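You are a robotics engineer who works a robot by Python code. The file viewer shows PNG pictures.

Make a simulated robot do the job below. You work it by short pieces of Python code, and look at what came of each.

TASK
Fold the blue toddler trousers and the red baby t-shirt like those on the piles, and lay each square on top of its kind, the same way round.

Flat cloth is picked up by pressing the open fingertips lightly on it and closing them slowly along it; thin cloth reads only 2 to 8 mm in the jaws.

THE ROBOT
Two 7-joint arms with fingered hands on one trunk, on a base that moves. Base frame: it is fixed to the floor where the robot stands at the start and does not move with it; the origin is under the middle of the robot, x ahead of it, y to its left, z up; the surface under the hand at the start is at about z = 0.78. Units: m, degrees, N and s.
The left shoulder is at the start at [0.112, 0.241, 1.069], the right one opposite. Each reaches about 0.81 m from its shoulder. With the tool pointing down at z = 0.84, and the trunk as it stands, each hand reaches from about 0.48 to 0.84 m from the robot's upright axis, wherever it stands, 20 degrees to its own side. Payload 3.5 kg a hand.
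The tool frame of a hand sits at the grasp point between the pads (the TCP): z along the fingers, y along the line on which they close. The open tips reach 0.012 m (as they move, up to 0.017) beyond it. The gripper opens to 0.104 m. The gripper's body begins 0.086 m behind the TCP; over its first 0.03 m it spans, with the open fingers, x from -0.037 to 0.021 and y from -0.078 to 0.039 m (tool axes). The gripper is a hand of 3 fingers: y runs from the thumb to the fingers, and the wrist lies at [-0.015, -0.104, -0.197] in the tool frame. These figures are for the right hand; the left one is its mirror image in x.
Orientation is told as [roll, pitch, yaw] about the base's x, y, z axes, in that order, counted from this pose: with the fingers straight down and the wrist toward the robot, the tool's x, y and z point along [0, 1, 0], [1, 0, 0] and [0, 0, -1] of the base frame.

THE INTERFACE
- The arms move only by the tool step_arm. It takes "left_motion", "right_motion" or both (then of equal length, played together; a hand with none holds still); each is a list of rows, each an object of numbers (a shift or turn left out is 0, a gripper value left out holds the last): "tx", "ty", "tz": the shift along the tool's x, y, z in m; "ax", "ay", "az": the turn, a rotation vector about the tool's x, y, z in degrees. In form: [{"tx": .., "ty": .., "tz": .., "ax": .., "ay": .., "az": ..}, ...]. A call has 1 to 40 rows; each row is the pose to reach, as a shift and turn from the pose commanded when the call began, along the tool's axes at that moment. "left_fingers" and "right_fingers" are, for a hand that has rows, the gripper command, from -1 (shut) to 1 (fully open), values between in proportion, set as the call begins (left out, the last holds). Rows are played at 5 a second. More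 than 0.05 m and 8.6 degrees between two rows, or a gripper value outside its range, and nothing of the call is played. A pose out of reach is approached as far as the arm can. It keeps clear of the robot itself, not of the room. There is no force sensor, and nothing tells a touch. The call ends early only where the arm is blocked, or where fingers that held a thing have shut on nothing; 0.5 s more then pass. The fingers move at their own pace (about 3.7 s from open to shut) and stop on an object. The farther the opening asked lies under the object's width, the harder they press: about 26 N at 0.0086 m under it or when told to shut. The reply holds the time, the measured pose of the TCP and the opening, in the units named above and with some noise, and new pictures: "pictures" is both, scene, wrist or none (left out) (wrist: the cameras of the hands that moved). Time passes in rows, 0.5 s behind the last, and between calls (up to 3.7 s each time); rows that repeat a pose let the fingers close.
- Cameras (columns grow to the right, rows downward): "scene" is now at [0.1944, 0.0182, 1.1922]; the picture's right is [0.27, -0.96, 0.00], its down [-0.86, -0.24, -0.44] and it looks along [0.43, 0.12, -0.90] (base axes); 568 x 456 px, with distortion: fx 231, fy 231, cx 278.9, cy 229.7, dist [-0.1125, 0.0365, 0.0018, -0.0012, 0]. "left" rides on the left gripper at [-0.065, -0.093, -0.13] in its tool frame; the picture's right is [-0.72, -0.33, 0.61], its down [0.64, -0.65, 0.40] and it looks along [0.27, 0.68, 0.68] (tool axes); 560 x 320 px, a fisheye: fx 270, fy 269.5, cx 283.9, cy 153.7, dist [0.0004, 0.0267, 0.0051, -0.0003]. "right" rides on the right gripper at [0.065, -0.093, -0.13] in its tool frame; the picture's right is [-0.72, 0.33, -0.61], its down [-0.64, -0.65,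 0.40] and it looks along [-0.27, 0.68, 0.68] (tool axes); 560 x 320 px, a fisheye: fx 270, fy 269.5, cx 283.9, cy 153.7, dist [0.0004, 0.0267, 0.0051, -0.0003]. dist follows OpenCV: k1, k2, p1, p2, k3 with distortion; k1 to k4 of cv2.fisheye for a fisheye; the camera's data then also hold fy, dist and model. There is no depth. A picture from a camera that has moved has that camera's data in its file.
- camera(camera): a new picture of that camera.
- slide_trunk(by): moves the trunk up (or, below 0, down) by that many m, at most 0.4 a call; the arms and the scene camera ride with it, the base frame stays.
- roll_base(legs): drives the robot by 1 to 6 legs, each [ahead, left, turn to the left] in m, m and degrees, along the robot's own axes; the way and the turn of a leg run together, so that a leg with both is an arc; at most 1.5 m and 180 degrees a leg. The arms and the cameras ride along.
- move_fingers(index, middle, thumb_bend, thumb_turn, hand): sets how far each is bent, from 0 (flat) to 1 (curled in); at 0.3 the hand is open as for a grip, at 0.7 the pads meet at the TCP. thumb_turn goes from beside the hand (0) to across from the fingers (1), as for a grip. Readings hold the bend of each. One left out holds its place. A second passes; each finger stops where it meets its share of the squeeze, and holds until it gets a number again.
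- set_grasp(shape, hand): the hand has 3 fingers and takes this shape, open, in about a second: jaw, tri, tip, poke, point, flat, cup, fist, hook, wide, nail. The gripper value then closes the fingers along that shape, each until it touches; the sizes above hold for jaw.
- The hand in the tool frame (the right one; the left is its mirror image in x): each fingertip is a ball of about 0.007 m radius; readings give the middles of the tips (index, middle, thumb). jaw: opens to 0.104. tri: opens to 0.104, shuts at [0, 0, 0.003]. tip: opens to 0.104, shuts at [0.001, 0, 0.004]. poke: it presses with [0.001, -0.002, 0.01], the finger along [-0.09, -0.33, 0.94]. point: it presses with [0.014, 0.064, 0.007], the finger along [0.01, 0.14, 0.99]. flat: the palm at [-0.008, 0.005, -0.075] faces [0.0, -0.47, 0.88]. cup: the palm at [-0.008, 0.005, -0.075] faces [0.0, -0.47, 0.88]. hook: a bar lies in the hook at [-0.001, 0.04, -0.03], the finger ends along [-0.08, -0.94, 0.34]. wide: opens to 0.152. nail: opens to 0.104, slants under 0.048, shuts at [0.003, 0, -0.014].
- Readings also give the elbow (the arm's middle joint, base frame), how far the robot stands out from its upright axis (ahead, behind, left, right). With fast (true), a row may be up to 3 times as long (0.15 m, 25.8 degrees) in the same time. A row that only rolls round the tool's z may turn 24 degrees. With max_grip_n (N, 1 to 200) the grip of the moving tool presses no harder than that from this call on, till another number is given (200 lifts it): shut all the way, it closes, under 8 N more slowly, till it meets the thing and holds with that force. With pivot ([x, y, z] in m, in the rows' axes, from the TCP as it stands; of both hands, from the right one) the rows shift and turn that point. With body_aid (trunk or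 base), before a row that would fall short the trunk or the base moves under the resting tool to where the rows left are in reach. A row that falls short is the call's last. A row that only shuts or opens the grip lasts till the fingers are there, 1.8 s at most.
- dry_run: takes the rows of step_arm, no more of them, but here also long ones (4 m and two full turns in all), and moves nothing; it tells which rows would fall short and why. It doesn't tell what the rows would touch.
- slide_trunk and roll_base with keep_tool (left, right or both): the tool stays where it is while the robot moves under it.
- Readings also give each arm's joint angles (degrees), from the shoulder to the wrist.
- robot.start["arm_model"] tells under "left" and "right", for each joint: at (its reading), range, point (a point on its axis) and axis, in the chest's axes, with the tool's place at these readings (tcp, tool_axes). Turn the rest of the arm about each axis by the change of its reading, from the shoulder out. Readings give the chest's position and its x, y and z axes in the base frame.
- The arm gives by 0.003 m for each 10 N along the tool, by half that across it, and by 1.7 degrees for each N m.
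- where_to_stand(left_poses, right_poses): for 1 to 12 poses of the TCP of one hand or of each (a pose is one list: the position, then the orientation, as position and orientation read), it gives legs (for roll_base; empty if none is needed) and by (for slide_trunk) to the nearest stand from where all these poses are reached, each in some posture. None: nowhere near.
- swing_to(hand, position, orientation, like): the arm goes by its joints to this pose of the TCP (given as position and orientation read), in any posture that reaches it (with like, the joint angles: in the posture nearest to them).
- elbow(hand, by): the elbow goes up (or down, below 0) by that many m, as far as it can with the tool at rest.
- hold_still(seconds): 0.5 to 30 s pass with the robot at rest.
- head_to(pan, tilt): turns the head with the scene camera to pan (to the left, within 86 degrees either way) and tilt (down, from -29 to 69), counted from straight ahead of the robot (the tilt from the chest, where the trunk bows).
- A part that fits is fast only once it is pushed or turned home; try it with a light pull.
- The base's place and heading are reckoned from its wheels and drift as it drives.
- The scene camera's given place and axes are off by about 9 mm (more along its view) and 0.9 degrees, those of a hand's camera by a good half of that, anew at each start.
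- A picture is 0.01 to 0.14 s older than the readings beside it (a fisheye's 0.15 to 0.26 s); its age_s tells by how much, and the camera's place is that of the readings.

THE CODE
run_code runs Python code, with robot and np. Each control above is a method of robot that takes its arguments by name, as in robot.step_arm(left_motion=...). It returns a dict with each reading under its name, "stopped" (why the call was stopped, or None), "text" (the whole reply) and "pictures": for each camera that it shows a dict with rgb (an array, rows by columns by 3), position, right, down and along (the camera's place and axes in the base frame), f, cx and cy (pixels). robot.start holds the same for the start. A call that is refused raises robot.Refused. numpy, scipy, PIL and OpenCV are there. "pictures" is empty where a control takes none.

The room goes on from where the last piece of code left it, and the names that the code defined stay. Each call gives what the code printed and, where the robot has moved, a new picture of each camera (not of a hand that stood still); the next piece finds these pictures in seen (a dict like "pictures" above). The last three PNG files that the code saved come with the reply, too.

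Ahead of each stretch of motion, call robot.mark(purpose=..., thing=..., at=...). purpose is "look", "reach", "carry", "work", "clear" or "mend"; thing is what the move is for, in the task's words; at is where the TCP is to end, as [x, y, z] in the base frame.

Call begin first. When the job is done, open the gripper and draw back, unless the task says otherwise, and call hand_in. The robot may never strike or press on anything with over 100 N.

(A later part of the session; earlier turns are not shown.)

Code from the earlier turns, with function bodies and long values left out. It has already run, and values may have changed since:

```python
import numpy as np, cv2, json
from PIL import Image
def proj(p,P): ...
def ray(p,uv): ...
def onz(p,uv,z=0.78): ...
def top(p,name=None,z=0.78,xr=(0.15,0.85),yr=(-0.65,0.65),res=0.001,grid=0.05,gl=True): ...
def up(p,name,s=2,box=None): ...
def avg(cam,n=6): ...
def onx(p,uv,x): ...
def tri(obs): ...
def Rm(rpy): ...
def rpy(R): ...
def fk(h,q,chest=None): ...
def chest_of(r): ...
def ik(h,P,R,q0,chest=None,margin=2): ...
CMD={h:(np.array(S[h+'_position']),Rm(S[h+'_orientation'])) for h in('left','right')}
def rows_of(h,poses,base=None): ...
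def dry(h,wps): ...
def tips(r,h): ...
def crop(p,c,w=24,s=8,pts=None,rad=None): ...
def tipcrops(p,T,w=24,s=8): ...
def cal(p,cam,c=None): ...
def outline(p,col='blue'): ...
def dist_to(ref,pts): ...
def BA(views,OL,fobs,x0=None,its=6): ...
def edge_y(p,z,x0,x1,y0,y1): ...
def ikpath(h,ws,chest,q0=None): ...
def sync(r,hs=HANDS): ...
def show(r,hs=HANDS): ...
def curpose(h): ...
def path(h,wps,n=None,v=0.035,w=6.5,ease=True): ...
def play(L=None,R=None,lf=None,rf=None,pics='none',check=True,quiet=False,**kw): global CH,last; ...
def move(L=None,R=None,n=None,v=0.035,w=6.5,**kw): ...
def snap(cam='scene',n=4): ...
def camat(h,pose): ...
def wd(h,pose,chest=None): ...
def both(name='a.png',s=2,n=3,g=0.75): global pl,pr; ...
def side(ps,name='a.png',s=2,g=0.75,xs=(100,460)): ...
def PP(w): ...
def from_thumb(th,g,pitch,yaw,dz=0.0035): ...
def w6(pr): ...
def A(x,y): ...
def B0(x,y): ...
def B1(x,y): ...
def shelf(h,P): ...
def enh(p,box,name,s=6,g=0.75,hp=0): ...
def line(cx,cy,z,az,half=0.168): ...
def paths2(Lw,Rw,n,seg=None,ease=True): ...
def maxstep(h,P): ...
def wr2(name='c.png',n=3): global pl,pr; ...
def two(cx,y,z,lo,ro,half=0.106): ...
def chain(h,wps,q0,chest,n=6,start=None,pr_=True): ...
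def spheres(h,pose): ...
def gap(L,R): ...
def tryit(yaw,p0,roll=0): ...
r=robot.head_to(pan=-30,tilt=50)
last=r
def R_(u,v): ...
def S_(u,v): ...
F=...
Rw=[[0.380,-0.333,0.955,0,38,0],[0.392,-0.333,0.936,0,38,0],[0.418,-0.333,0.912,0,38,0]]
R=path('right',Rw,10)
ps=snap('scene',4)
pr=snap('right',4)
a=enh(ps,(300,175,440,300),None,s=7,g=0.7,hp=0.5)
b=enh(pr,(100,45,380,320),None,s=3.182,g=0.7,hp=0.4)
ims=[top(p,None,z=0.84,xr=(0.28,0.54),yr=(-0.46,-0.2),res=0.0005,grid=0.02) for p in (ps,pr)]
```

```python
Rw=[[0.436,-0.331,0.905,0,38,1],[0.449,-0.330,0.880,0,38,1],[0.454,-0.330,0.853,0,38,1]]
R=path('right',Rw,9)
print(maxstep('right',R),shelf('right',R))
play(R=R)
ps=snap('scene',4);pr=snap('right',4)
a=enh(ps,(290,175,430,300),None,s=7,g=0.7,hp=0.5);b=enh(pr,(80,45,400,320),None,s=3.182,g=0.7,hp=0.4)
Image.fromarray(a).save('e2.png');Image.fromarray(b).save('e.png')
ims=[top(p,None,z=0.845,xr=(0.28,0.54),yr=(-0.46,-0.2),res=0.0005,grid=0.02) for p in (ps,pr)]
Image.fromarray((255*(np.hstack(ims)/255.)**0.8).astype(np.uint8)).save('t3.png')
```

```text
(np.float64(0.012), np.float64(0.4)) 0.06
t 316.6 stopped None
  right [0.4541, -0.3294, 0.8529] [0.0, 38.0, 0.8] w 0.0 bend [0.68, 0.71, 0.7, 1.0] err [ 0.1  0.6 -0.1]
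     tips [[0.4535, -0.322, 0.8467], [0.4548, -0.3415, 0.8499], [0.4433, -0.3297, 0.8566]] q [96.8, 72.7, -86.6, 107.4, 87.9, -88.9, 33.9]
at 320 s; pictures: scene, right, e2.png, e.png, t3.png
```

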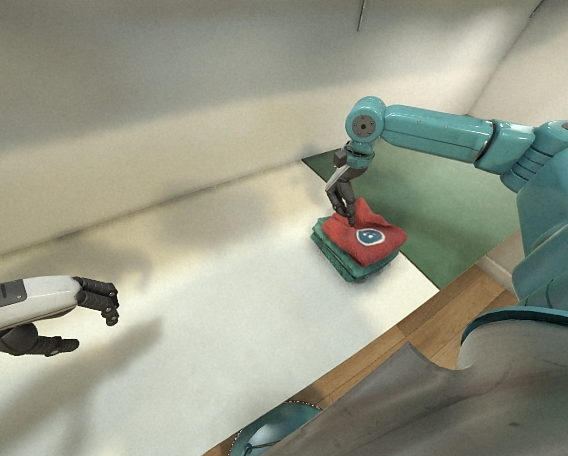

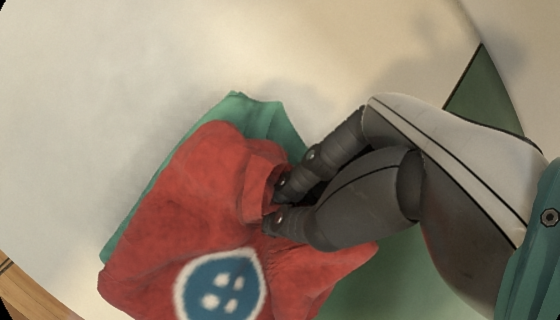

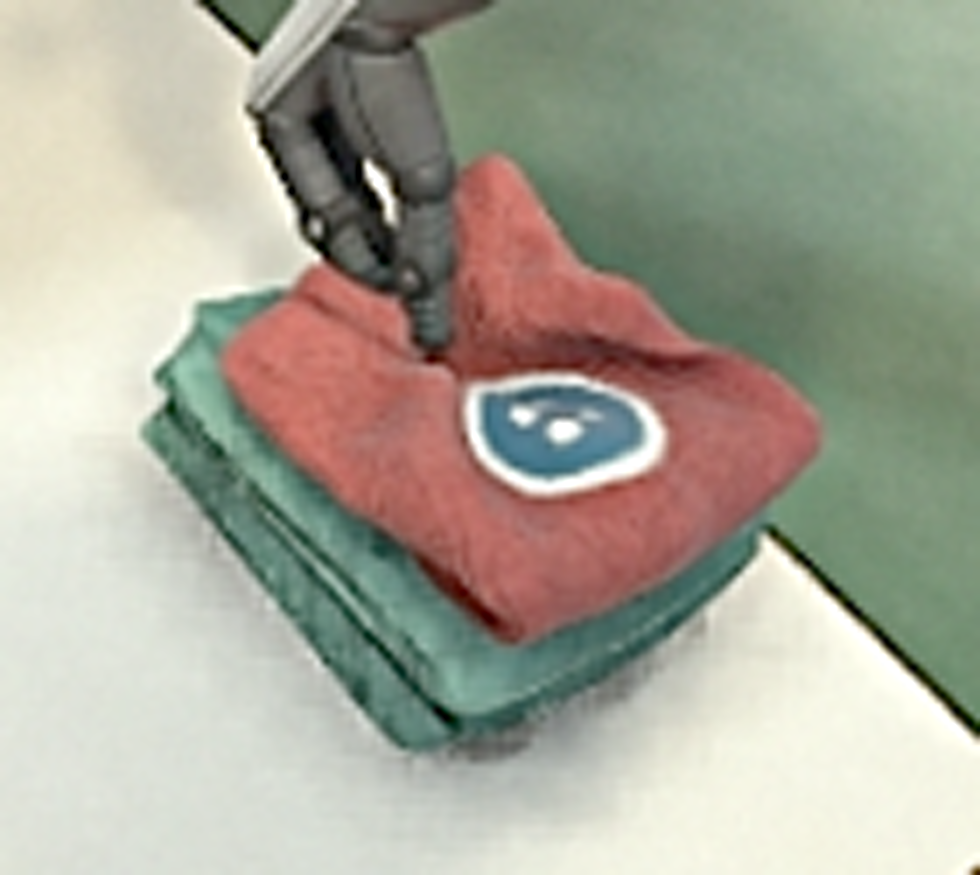

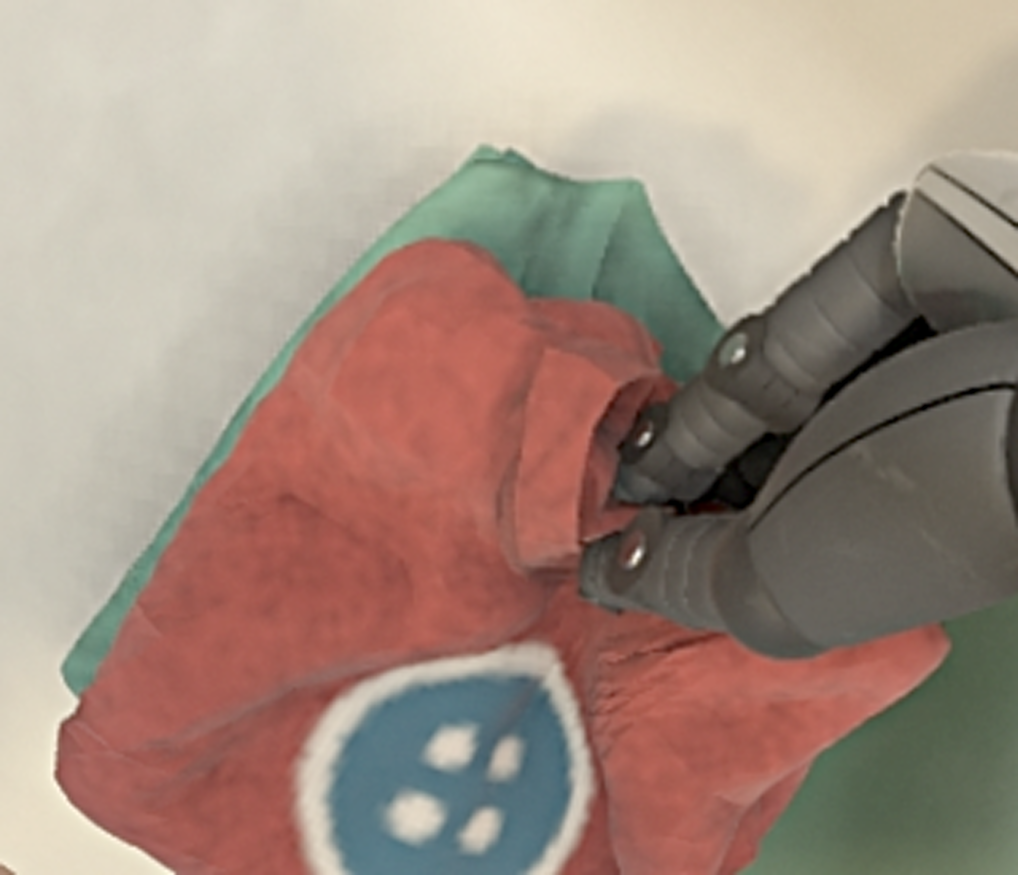

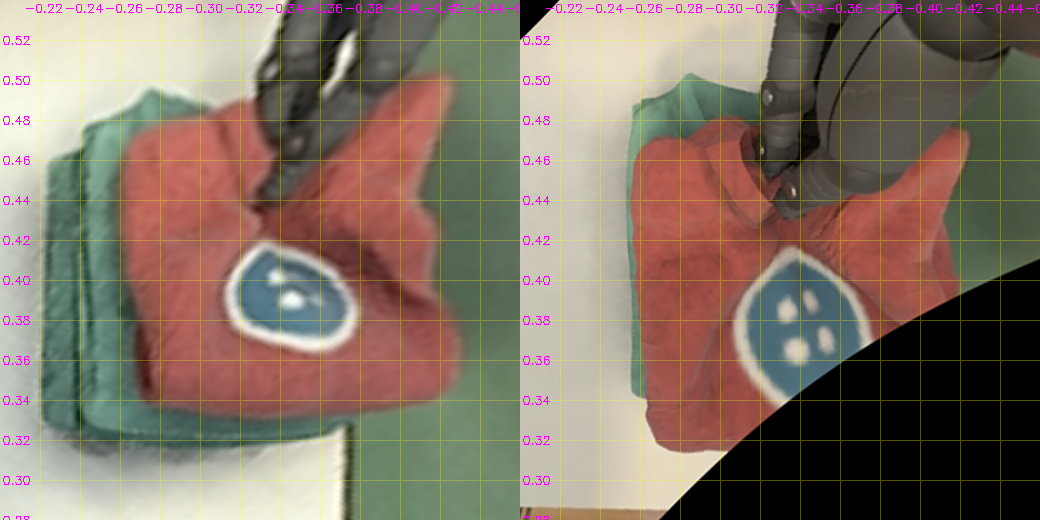

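```python
robot.mark(purpose='clear',thing='red baby t-shirt (let go on the pile)',at=[0.49,-0.327,0.91])
print(np.round(curpose('right'),3))
TH=np.array([0.4445,-0.327,0.8535])
R=[]
for k in range(1,15):
    g=min(0.016+0.0054*k,0.088);p=max(np.degrees(np.arcsin(min(0.0105/g,0.99))),38-6.5*k)
    R.append(from_thumb(TH,g,min(p,38),1))
print(maxstep('right',R),[round(w6(x)[4]) for x in R])
play(R=R,rf=0.42)
ps=snap('scene',4);pr=snap('right',4)
a=enh(ps,(280,175,420,300),None,s=7,g=0.7,hp=0.5);b=enh(pr,(80,45,400,320),None,s=3.182,g=0.7,hp=0.4)
Image.fromarray(a).save('e2.png');Image.fromarray(b).save('e.png')
ims=[top(p,None,z=0.85,xr=(0.28,0.54),yr=(-0.46,-0.2),res=0.0005,grid=0.02) for p in (ps,pr)]
Image.fromarray((255*(np.hstack(ims)/255.)**0.8).astype(np.uint8)).save('t3.png')
```

```text
[ 0.454 -0.33   0.853 -0.    38.     1.   ]
(np.float64(0.004), np.float64(6.5)) [32, 25, 19, 16, 14, 13, 11, 10, 9, 9, 8, 7, 7, 7]
t 322.9 stopped None
  right [0.4886, -0.325, 0.8516] [-0.2, 6.8, 1.1] w 0.0759 bend [0.41, 0.41, 0.41, 0.99] err [ 0.   1.2 -0.1]
     tips [[0.5309, -0.3183, 0.8423], [0.5318, -0.3348, 0.8426], [0.4437, -0.3258, 0.8538]] q [91.5, 86.4, -85.3, 126.5, 64.0, -62.3, 45.3]
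at 323 s; pictures: scene, right, e2.png, e.png, t3.png
```

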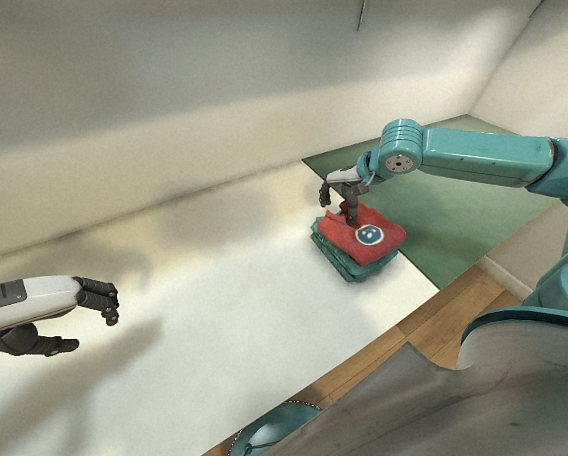

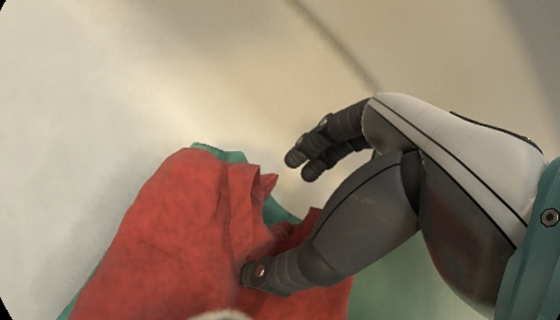

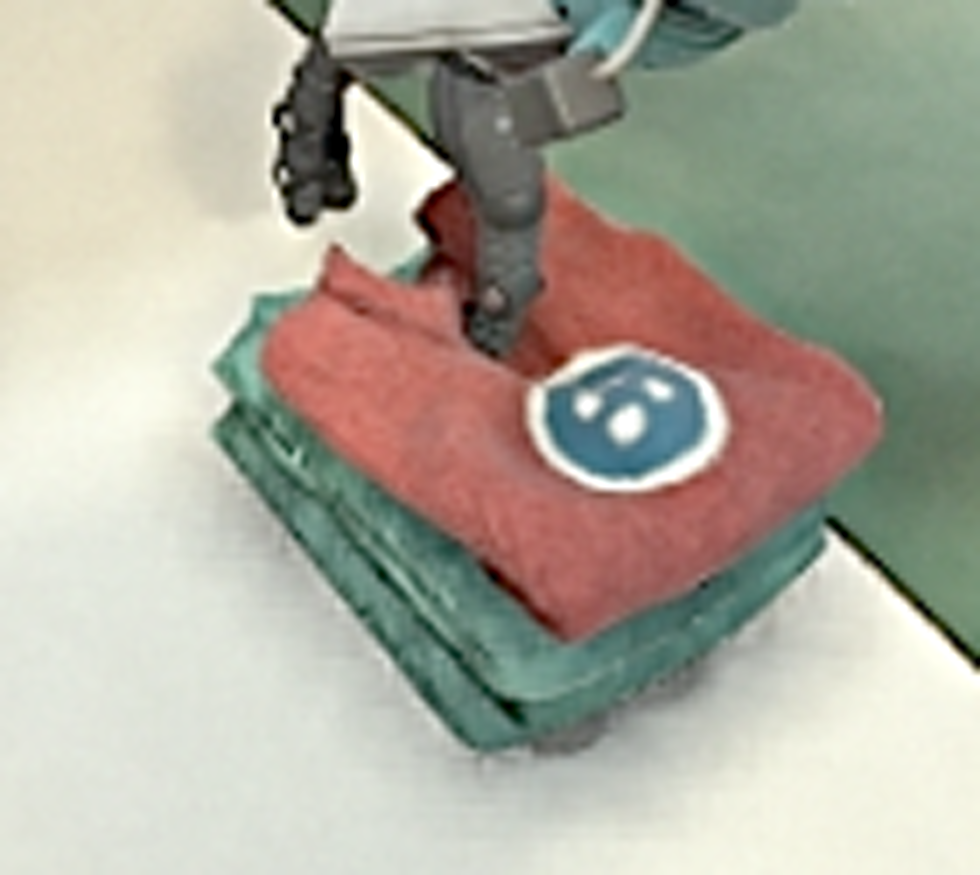

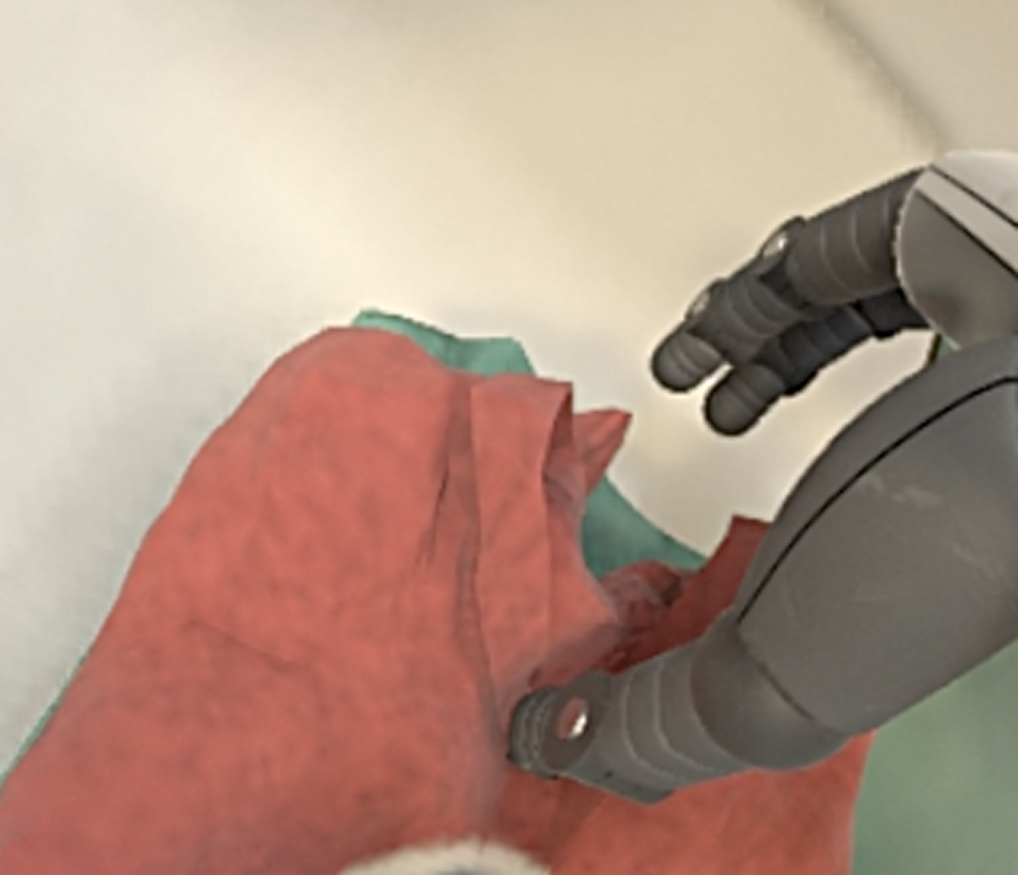

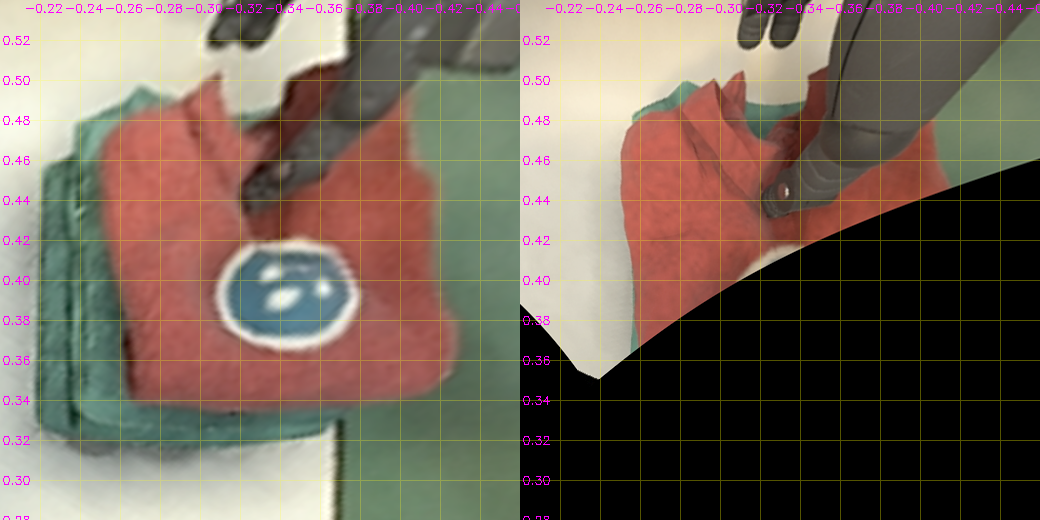

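```python
robot.mark(purpose='clear',thing='red baby t-shirt (draw back)',at=[0.50,-0.40,0.97])
Rw=[[0.500,-0.326,0.858,0,7,1],[0.520,-0.327,0.880,0,8,1],[0.522,-0.35,0.93,0,14,2],[0.50,-0.40,0.97,0,22,3]]
R=path('right',Rw,12)
print(maxstep('right',R),shelf('right',R))
play(R=R)
ps=snap('scene',6);pr=snap('right',6)
a=enh(ps,(285,180,425,295),None,s=8,g=0.7,hp=0.5)
Image.fromarray(a).save('e2.png')
Image.fromarray(cv2.resize((255*(pr['rgb']/255.)**0.7).astype(np.uint8),None,fx=2.5,fy=2.5,interpolation=cv2.INTER_CUBIC)).save('e.png')
ims=[top(p,None,z=0.855,xr=(0.28,0.54),yr=(-0.46,-0.2),res=0.0004,grid=0.02) for p in (ps,pr)]
Image.fromarray((255*(np.hstack(ims)/255.)**0.8).astype(np.uint8)).save('t3.png')
print(pr['position'])
```

```text
(np.float64(0.02), np.float64(2.3)) -0.002
t 325.7 stopped None
  right [0.5, -0.3993, 0.9698] [0.3, 22.0, 2.9] w 0.0759 bend [0.41, 0.41, 0.41, 0.99] err [ 0.   0.7 -0.2]
     tips [[0.5381, -0.3914, 0.9498], [0.5396, -0.4079, 0.9497], [0.4573, -0.4013, 0.9837]] q [108.3, 78.1, -77.8, 99.3, 89.3, -92.5, 18.3]
[ 0.45679952 -0.33509136  1.1259435 ]
at 326 s; pictures: scene, right, e2.png, e.png, t3.png
```

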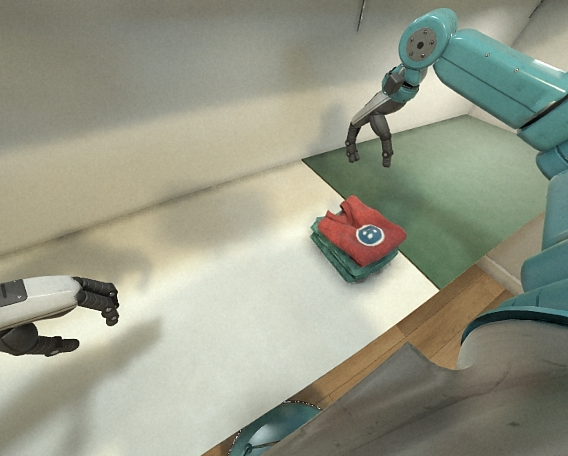

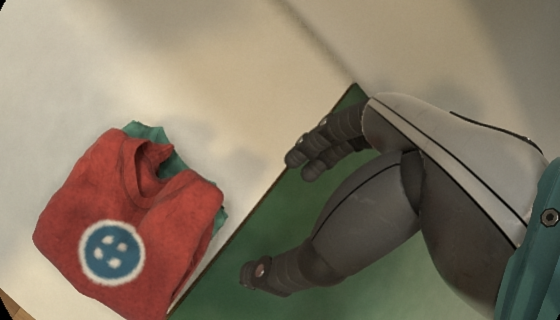

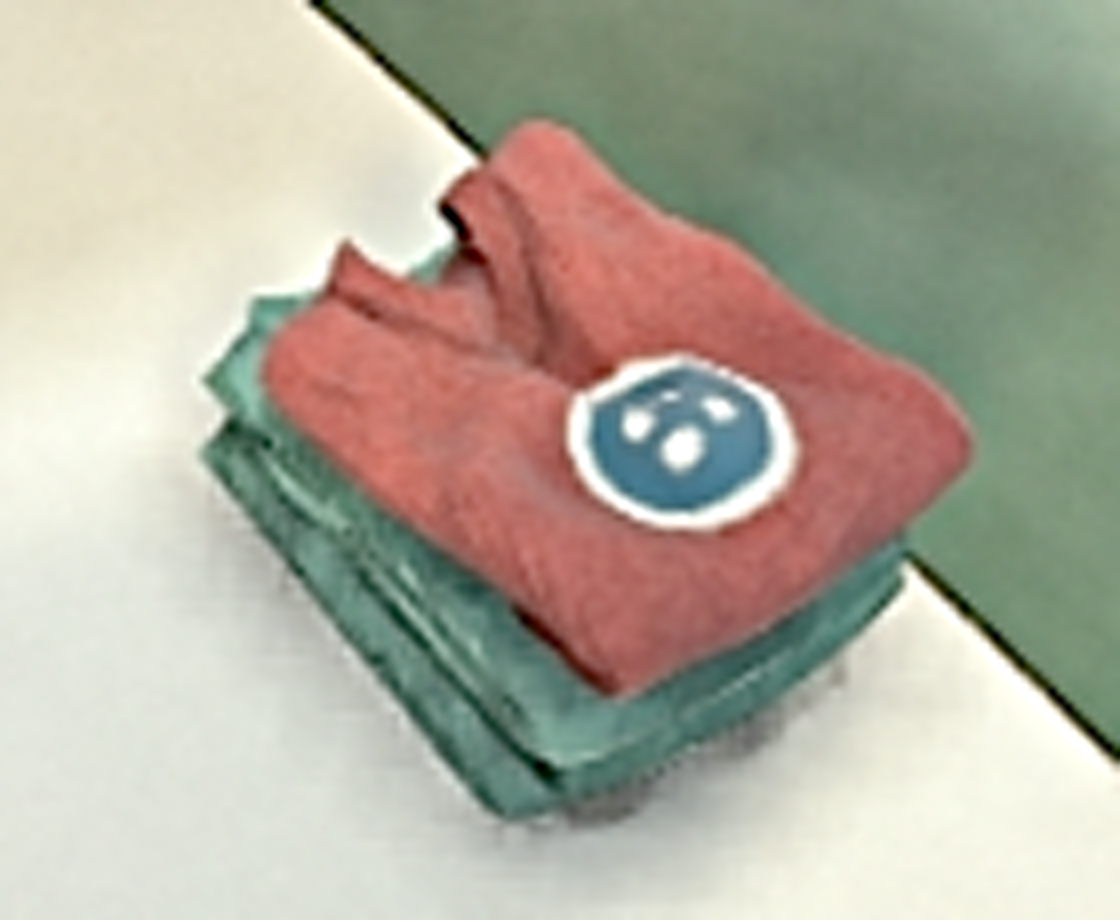

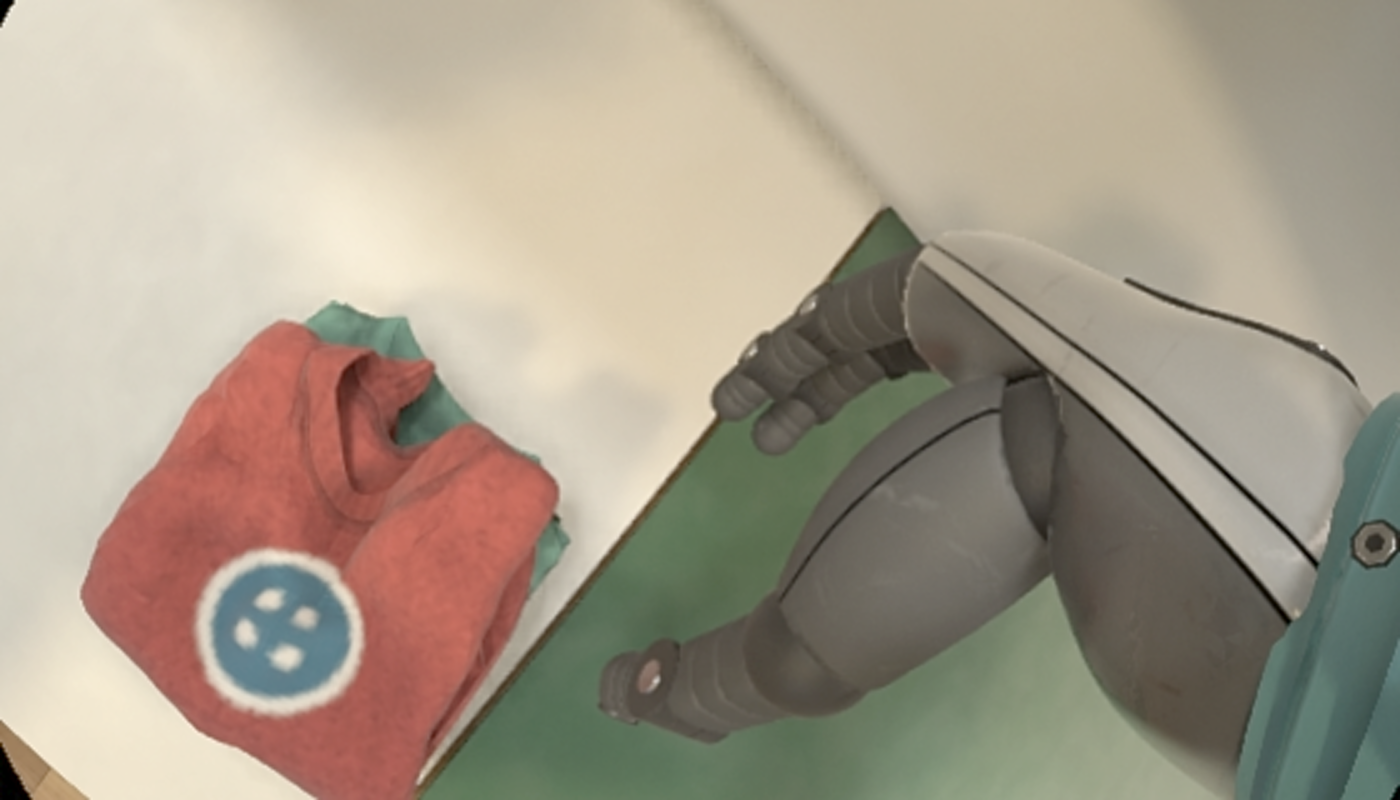

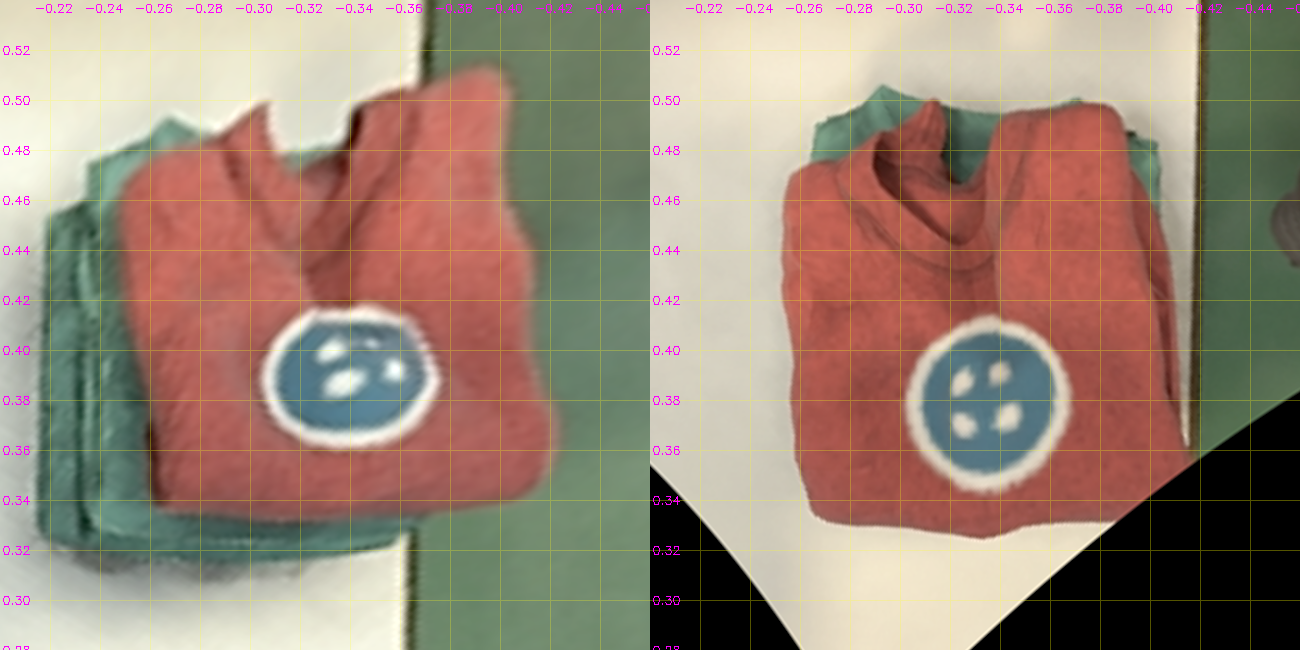

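```python
enh(pr,(20,105,245,320),'e.png',s=5,g=0.65,hp=0.6)
def R_(u,v): return ((u+0.5)/2.5-0.5,(v+0.5)/2.5-0.5)
def S_(u,v): return (285+(u+0.5)/8-0.5,180+(v+0.5)/8-0.5)
F={'dot nl':((246,633),(682,448)),'dot fl':((270,600),(638,424)),'dot nr':((287,657),(718,408)),'neck L':((378,351),(347,241)),'neck R':((470,424),(470,172)),'sh R':((553,485),(545,122)),'sh L':((280,325),(265,365)),'fold L':((83,595),(618,692)),'collar bot':((365,520),(545,368)),'g neck L':((405,318),(256,299))}
for k,(a,b) in F.items():
    X,e=tri([(pr,R_(*a)),(ps,S_(*b))]);print(k,X.round(3),e)
```

```text
dot nl [ 0.378 -0.324  0.872] [array([-0. , -2.8]), array([1.2, 0.1])]
dot fl [ 0.392 -0.324  0.867] [array([ 0. , -2.7]), array([1.2, 0.2])]
dot nr [ 0.382 -0.341  0.875] [array([-0.1, -2.9]), array([1.2, 0.1])]
neck L [ 0.488 -0.296  0.869] [array([ 0.2, -0.8]), array([0.3, 0.2])]
neck R [ 0.489 -0.341  0.876] [array([-0.1,  0.8]), array([-0.3, -0.1])]
sh R [ 0.494 -0.379  0.875] [array([ 0.1, -0.9]), array([0.3, 0.1])]
sh L [ 0.47  -0.256  0.853] [array([ 0.3, -1.7]), array([0.7, 0.3])]
fold L [ 0.337 -0.266  0.855] [array([ 0.1, -1.2]), array([0.6, 0.1])]
collar bot [ 0.435 -0.334  0.843] [array([ 0. , -0.1]), array([0., 0.])]
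g neck L [ 0.512 -0.288  0.827] [array([ 0.2, -0.9]), array([0.3, 0.2])]
at 326 s; pictures: e.png
```

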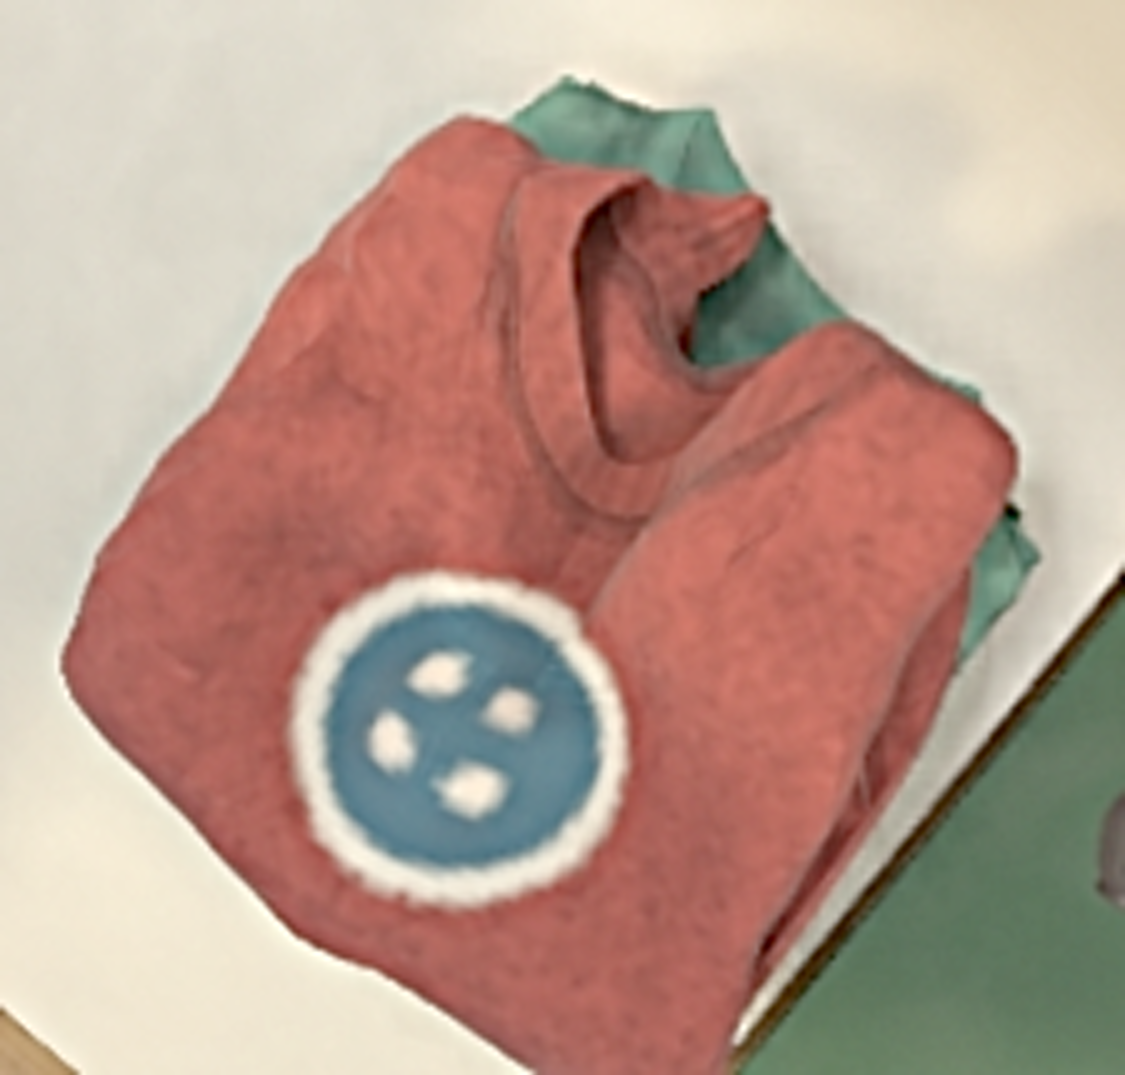

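```python
def from_fing(f,pitch,yaw):
    R=Rm([0,pitch,yaw]);return (np.array(f)-R@np.array([-0.0025,0.0445,0.004]),R)
print(last['right_fingertips'])
W=[w6(from_fing(f,p,0)) for f,p in (([0.490,-0.365,0.915],27),([0.468,-0.352,0.880],30),([0.467,-0.358,0.856],30),([0.464,-0.379,0.852],30))]
R=path('right',W[:3],9)
R+= [PP(np.array(W[2])+(np.array(W[3])-np.array(W[2]))*k/5) for k in range(1,6)]
print(maxstep('right',R),[shelf('right',[x]) for x in R])
robot.mark(purpose='work',thing='red baby t-shirt (smooth the right shoulder)',at=[float(x) for x in W[-1][:3]])
if shelf('right',R[1:])>=shelf('right',[CMD['right']]):
    play(R=R)
    ps=snap('scene',4);pr=snap('right',4)
    enh(ps,(285,180,425,295),'e2.png',s=8,g=0.7,hp=0.5)
    ims=[top(p,None,z=0.855,xr=(0.28,0.54),yr=(-0.46,-0.2),res=0.0004,grid=0.02) for p in (ps,pr)]
    Image.fromarray((255*(np.hstack(ims)/255.)**0.8).astype(np.uint8)).save('t3.png')
```

```text
[[0.0059, 0.0432, 0.0042], [-0.0106, 0.0438, 0.0039], [0.0001, -0.0449, 0.0031]]
(np.float64(0.02), np.float64(1.7)) [np.float64(0.001), np.float64(0.006), np.float64(0.013), np.float64(0.024), np.float64(0.038), np.float64(0.054), np.float64(0.068), np.float64(0.079), np.float64(0.09), np.float64(0.09), np.float64(0.091), np.float64(0.092), np.float64(0.093), np.float64(0.094)]
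t 328.9 stopped None
  right [0.4277, -0.3756, 0.8773] [-0.1, 30.2, 0.0] w 0.0755 bend [0.41, 0.42, 0.41, 0.99] err [ 0.2  0.9 -0.4]
     tips [[0.4629, -0.3697, 0.8519], [0.4632, -0.3876, 0.8517], [0.3873, -0.3755, 0.8972]] q [97.0, 86.5, -82.6, 115.1, 86.9, -85.4, 28.7]
at 329 s; pictures: scene, right, e2.png, t3.png
```

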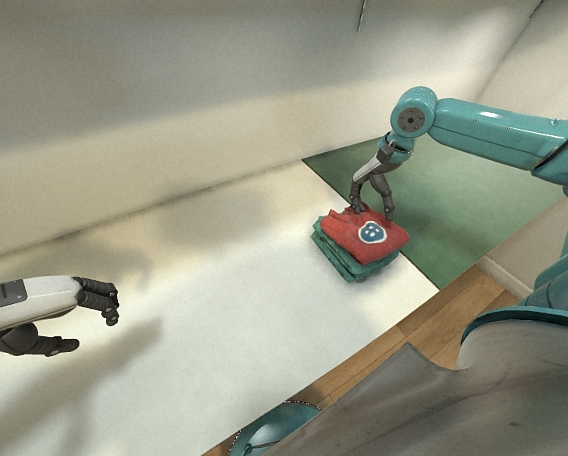

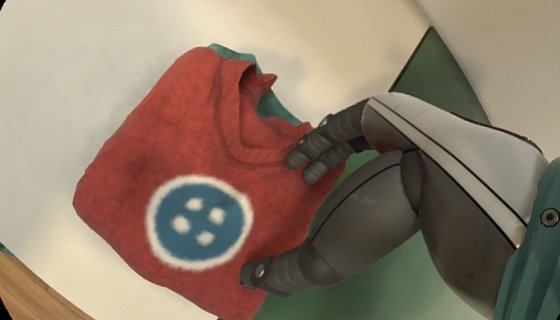

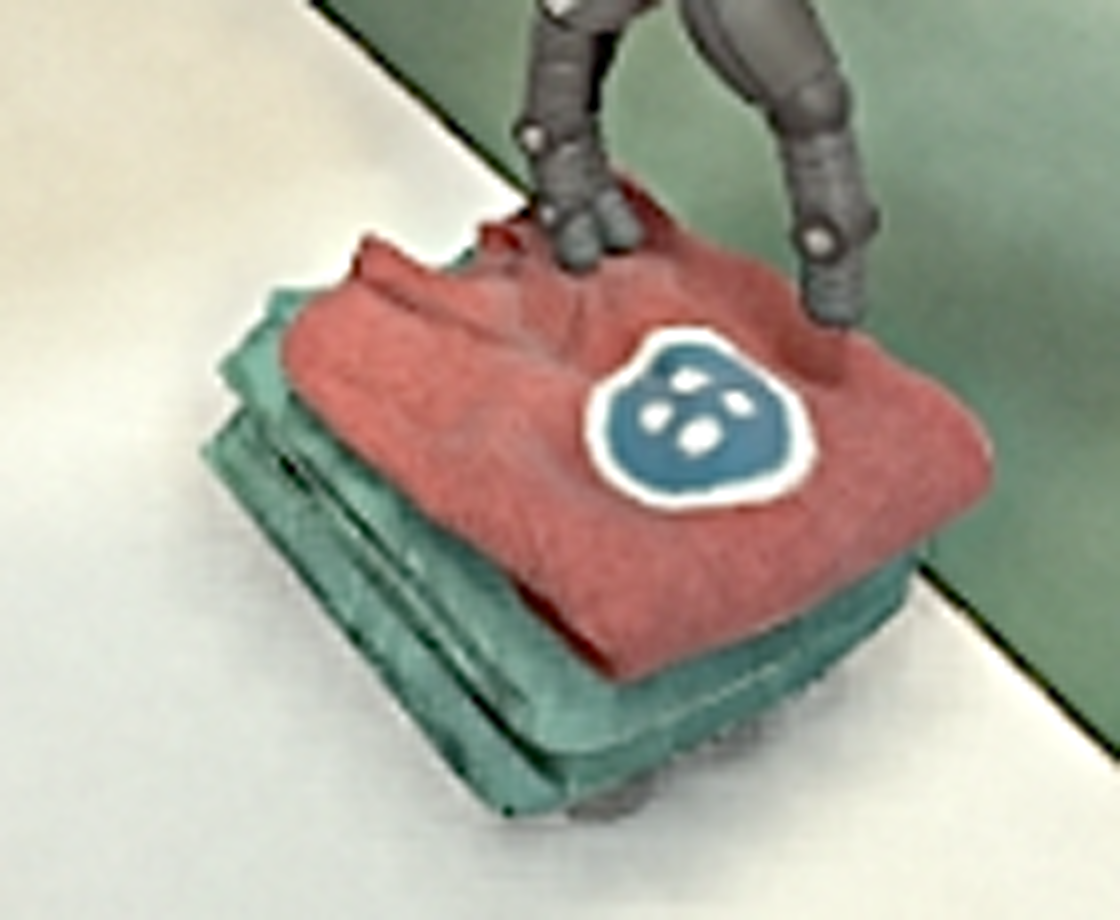

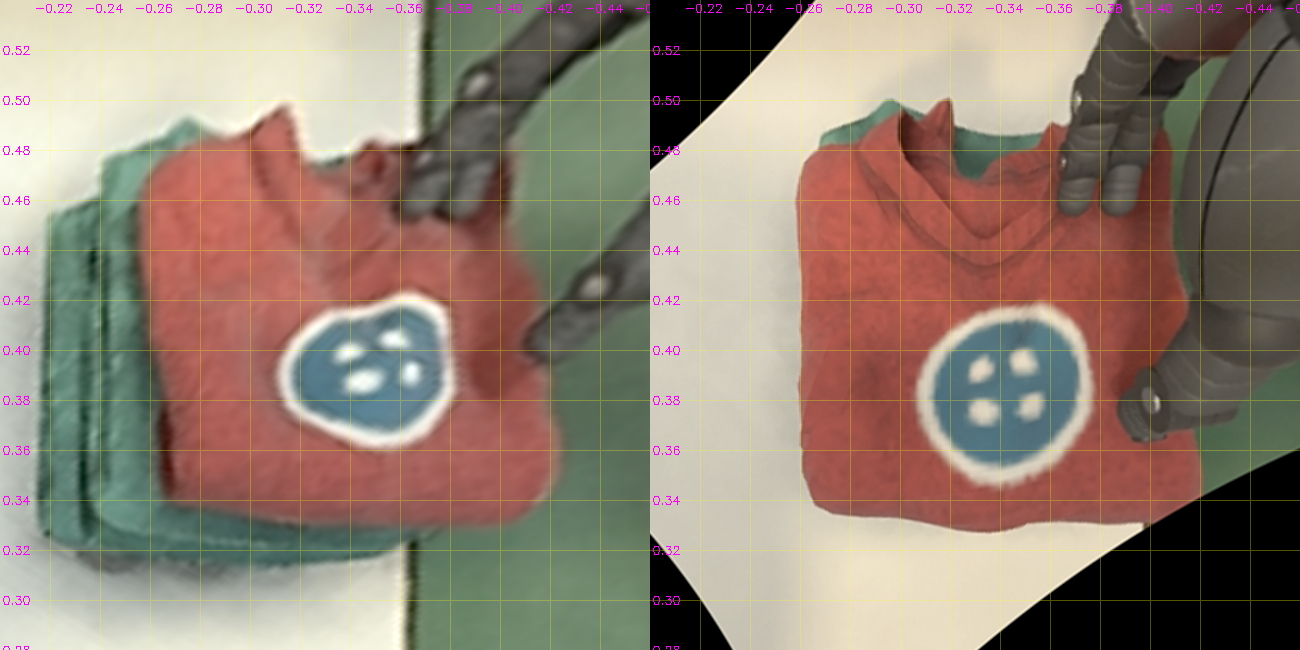

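```python
robot.mark(purpose='clear',thing='red baby t-shirt (draw back)',at=[0.40,-0.44,0.995])
Rw=[[0.427,-0.379,0.915,0,30,0],[0.415,-0.405,0.965,0,30,3],[0.40,-0.44,0.995,0,30,8]]
R=path('right',Rw,9)
print(maxstep('right',R),shelf('right',R),wd('right',Rw[-1]))
assert shelf('right',R)>0.012
play(R=R)
ps=snap('scene',6);pr=snap('right',6)
enh(ps,(285,180,425,295),'e2.png',s=8,g=0.7,hp=0.5)
Image.fromarray(cv2.resize((255*(pr['rgb']/255.)**0.7).astype(np.uint8),None,fx=2.5,fy=2.5,interpolation=cv2.INTER_CUBIC)).save('e.png')
ims=[top(p,None,z=0.85,xr=(0.28,0.54),yr=(-0.46,-0.2),res=0.0004,grid=0.02) for p in (ps,pr)]
Image.fromarray((255*(np.hstack(ims)/255.)**0.8).astype(np.uint8)).save('t3.png')
print(pr['position'])
```

```text
(np.float64(0.022), np.float64(1.6)) 0.005 0.397
Traceback (most recent call last):
  File "code127", line 5, in <module>
    assert shelf('right',R)>0.012
           ^^^^^^^^^^^^^^^^^^^^^^
AssertionError
at 329 s; pictures: none, as the robot has not moved
```

```python
robot.mark(purpose='clear',thing='red baby t-shirt (draw back)',at=[0.385,-0.45,0.98])
Rw=[[0.427,-0.379,0.915,0,30,0],[0.408,-0.408,0.958,0,28,3],[0.385,-0.45,0.98,0,26,8]]
R=path('right',Rw,9)
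print(maxstep('right',R),shelf('right',R),wd('right',Rw[-1]))
assert shelf('right',R)>0.012
play(R=R)
ps=snap('scene',6);pr=snap('right',6)
enh(ps,(285,180,425,295),'e2.png',s=8,g=0.7,hp=0.5)
Image.fromarray(cv2.resize((255*(pr['rgb']/255.)**0.7).astype(np.uint8),None,fx=2.5,fy=2.5,interpolation=cv2.INTER_CUBIC)).save('e.png')
ims=[top(p,None,z=0.85,xr=(0.28,0.54),yr=(-0.46,-0.2),res=0.0004,grid=0.02) for p in (ps,pr)]
Image.fromarray((255*(np.hstack(ims)/255.)**0.8).astype(np.uint8)).save('t3.png')
print(pr['position'])
```

```text
(np.float64(0.023), np.float64(1.8)) 0.031 0.38
t 331.6 stopped None
  right [0.3848, -0.4491, 0.9799] [0.2, 25.8, 8.0] w 0.0757 bend [0.42, 0.41, 0.41, 0.99] err [-0.2  0.9 -0.1]
     tips [[0.4207, -0.4381, 0.9573], [0.4245, -0.4545, 0.9567], [0.3434, -0.4548, 0.9967]] q [104.9, 97.4, -70.5, 110.4, 96.4, -98.8, 6.0]
[ 0.3462741  -0.38708657  1.13826662]
at 332 s; pictures: scene, right, e2.png, e.png, t3.png
```

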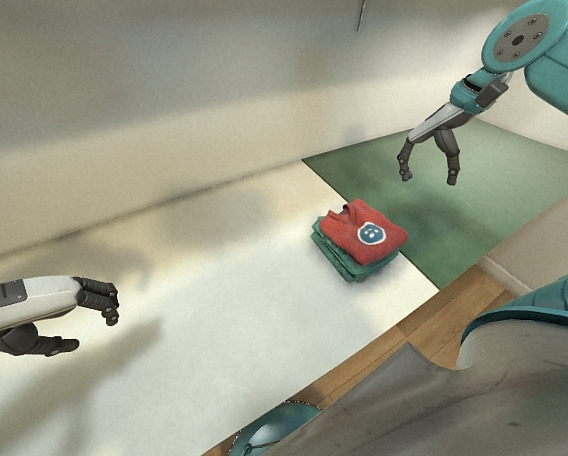

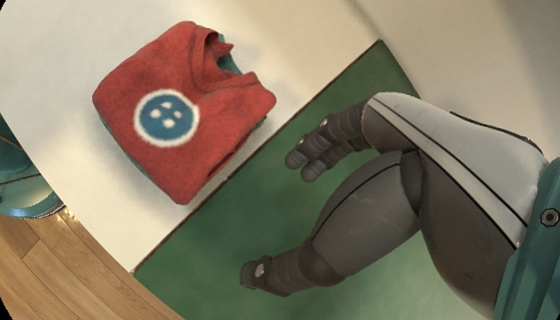

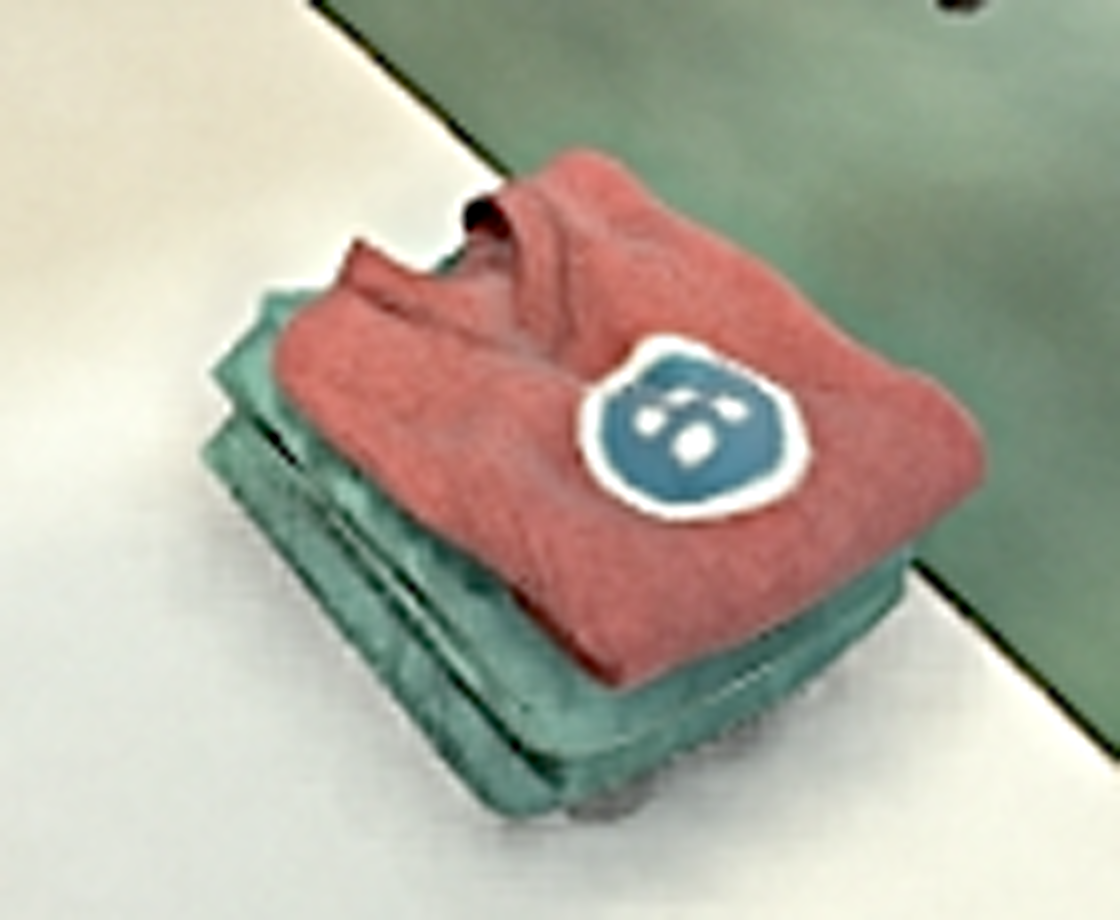

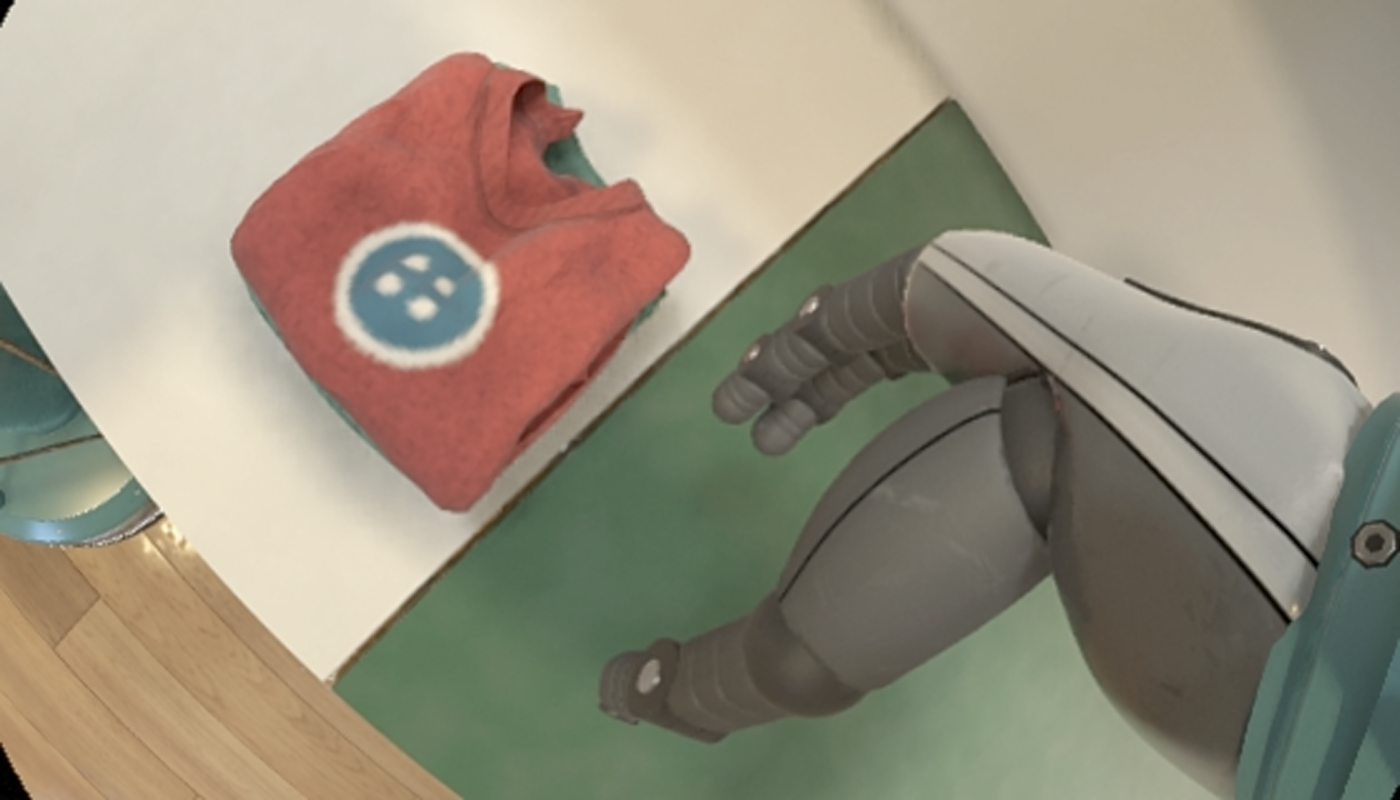

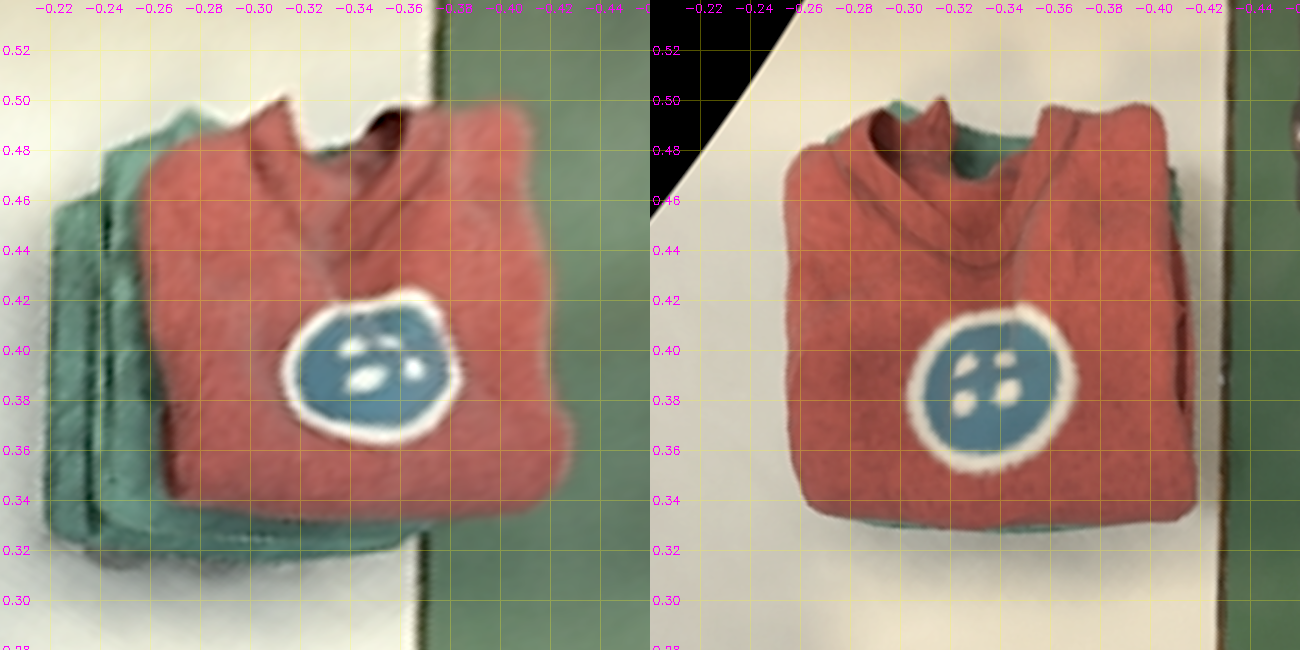

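Request:
hand_in()

```text
Handed in.
```

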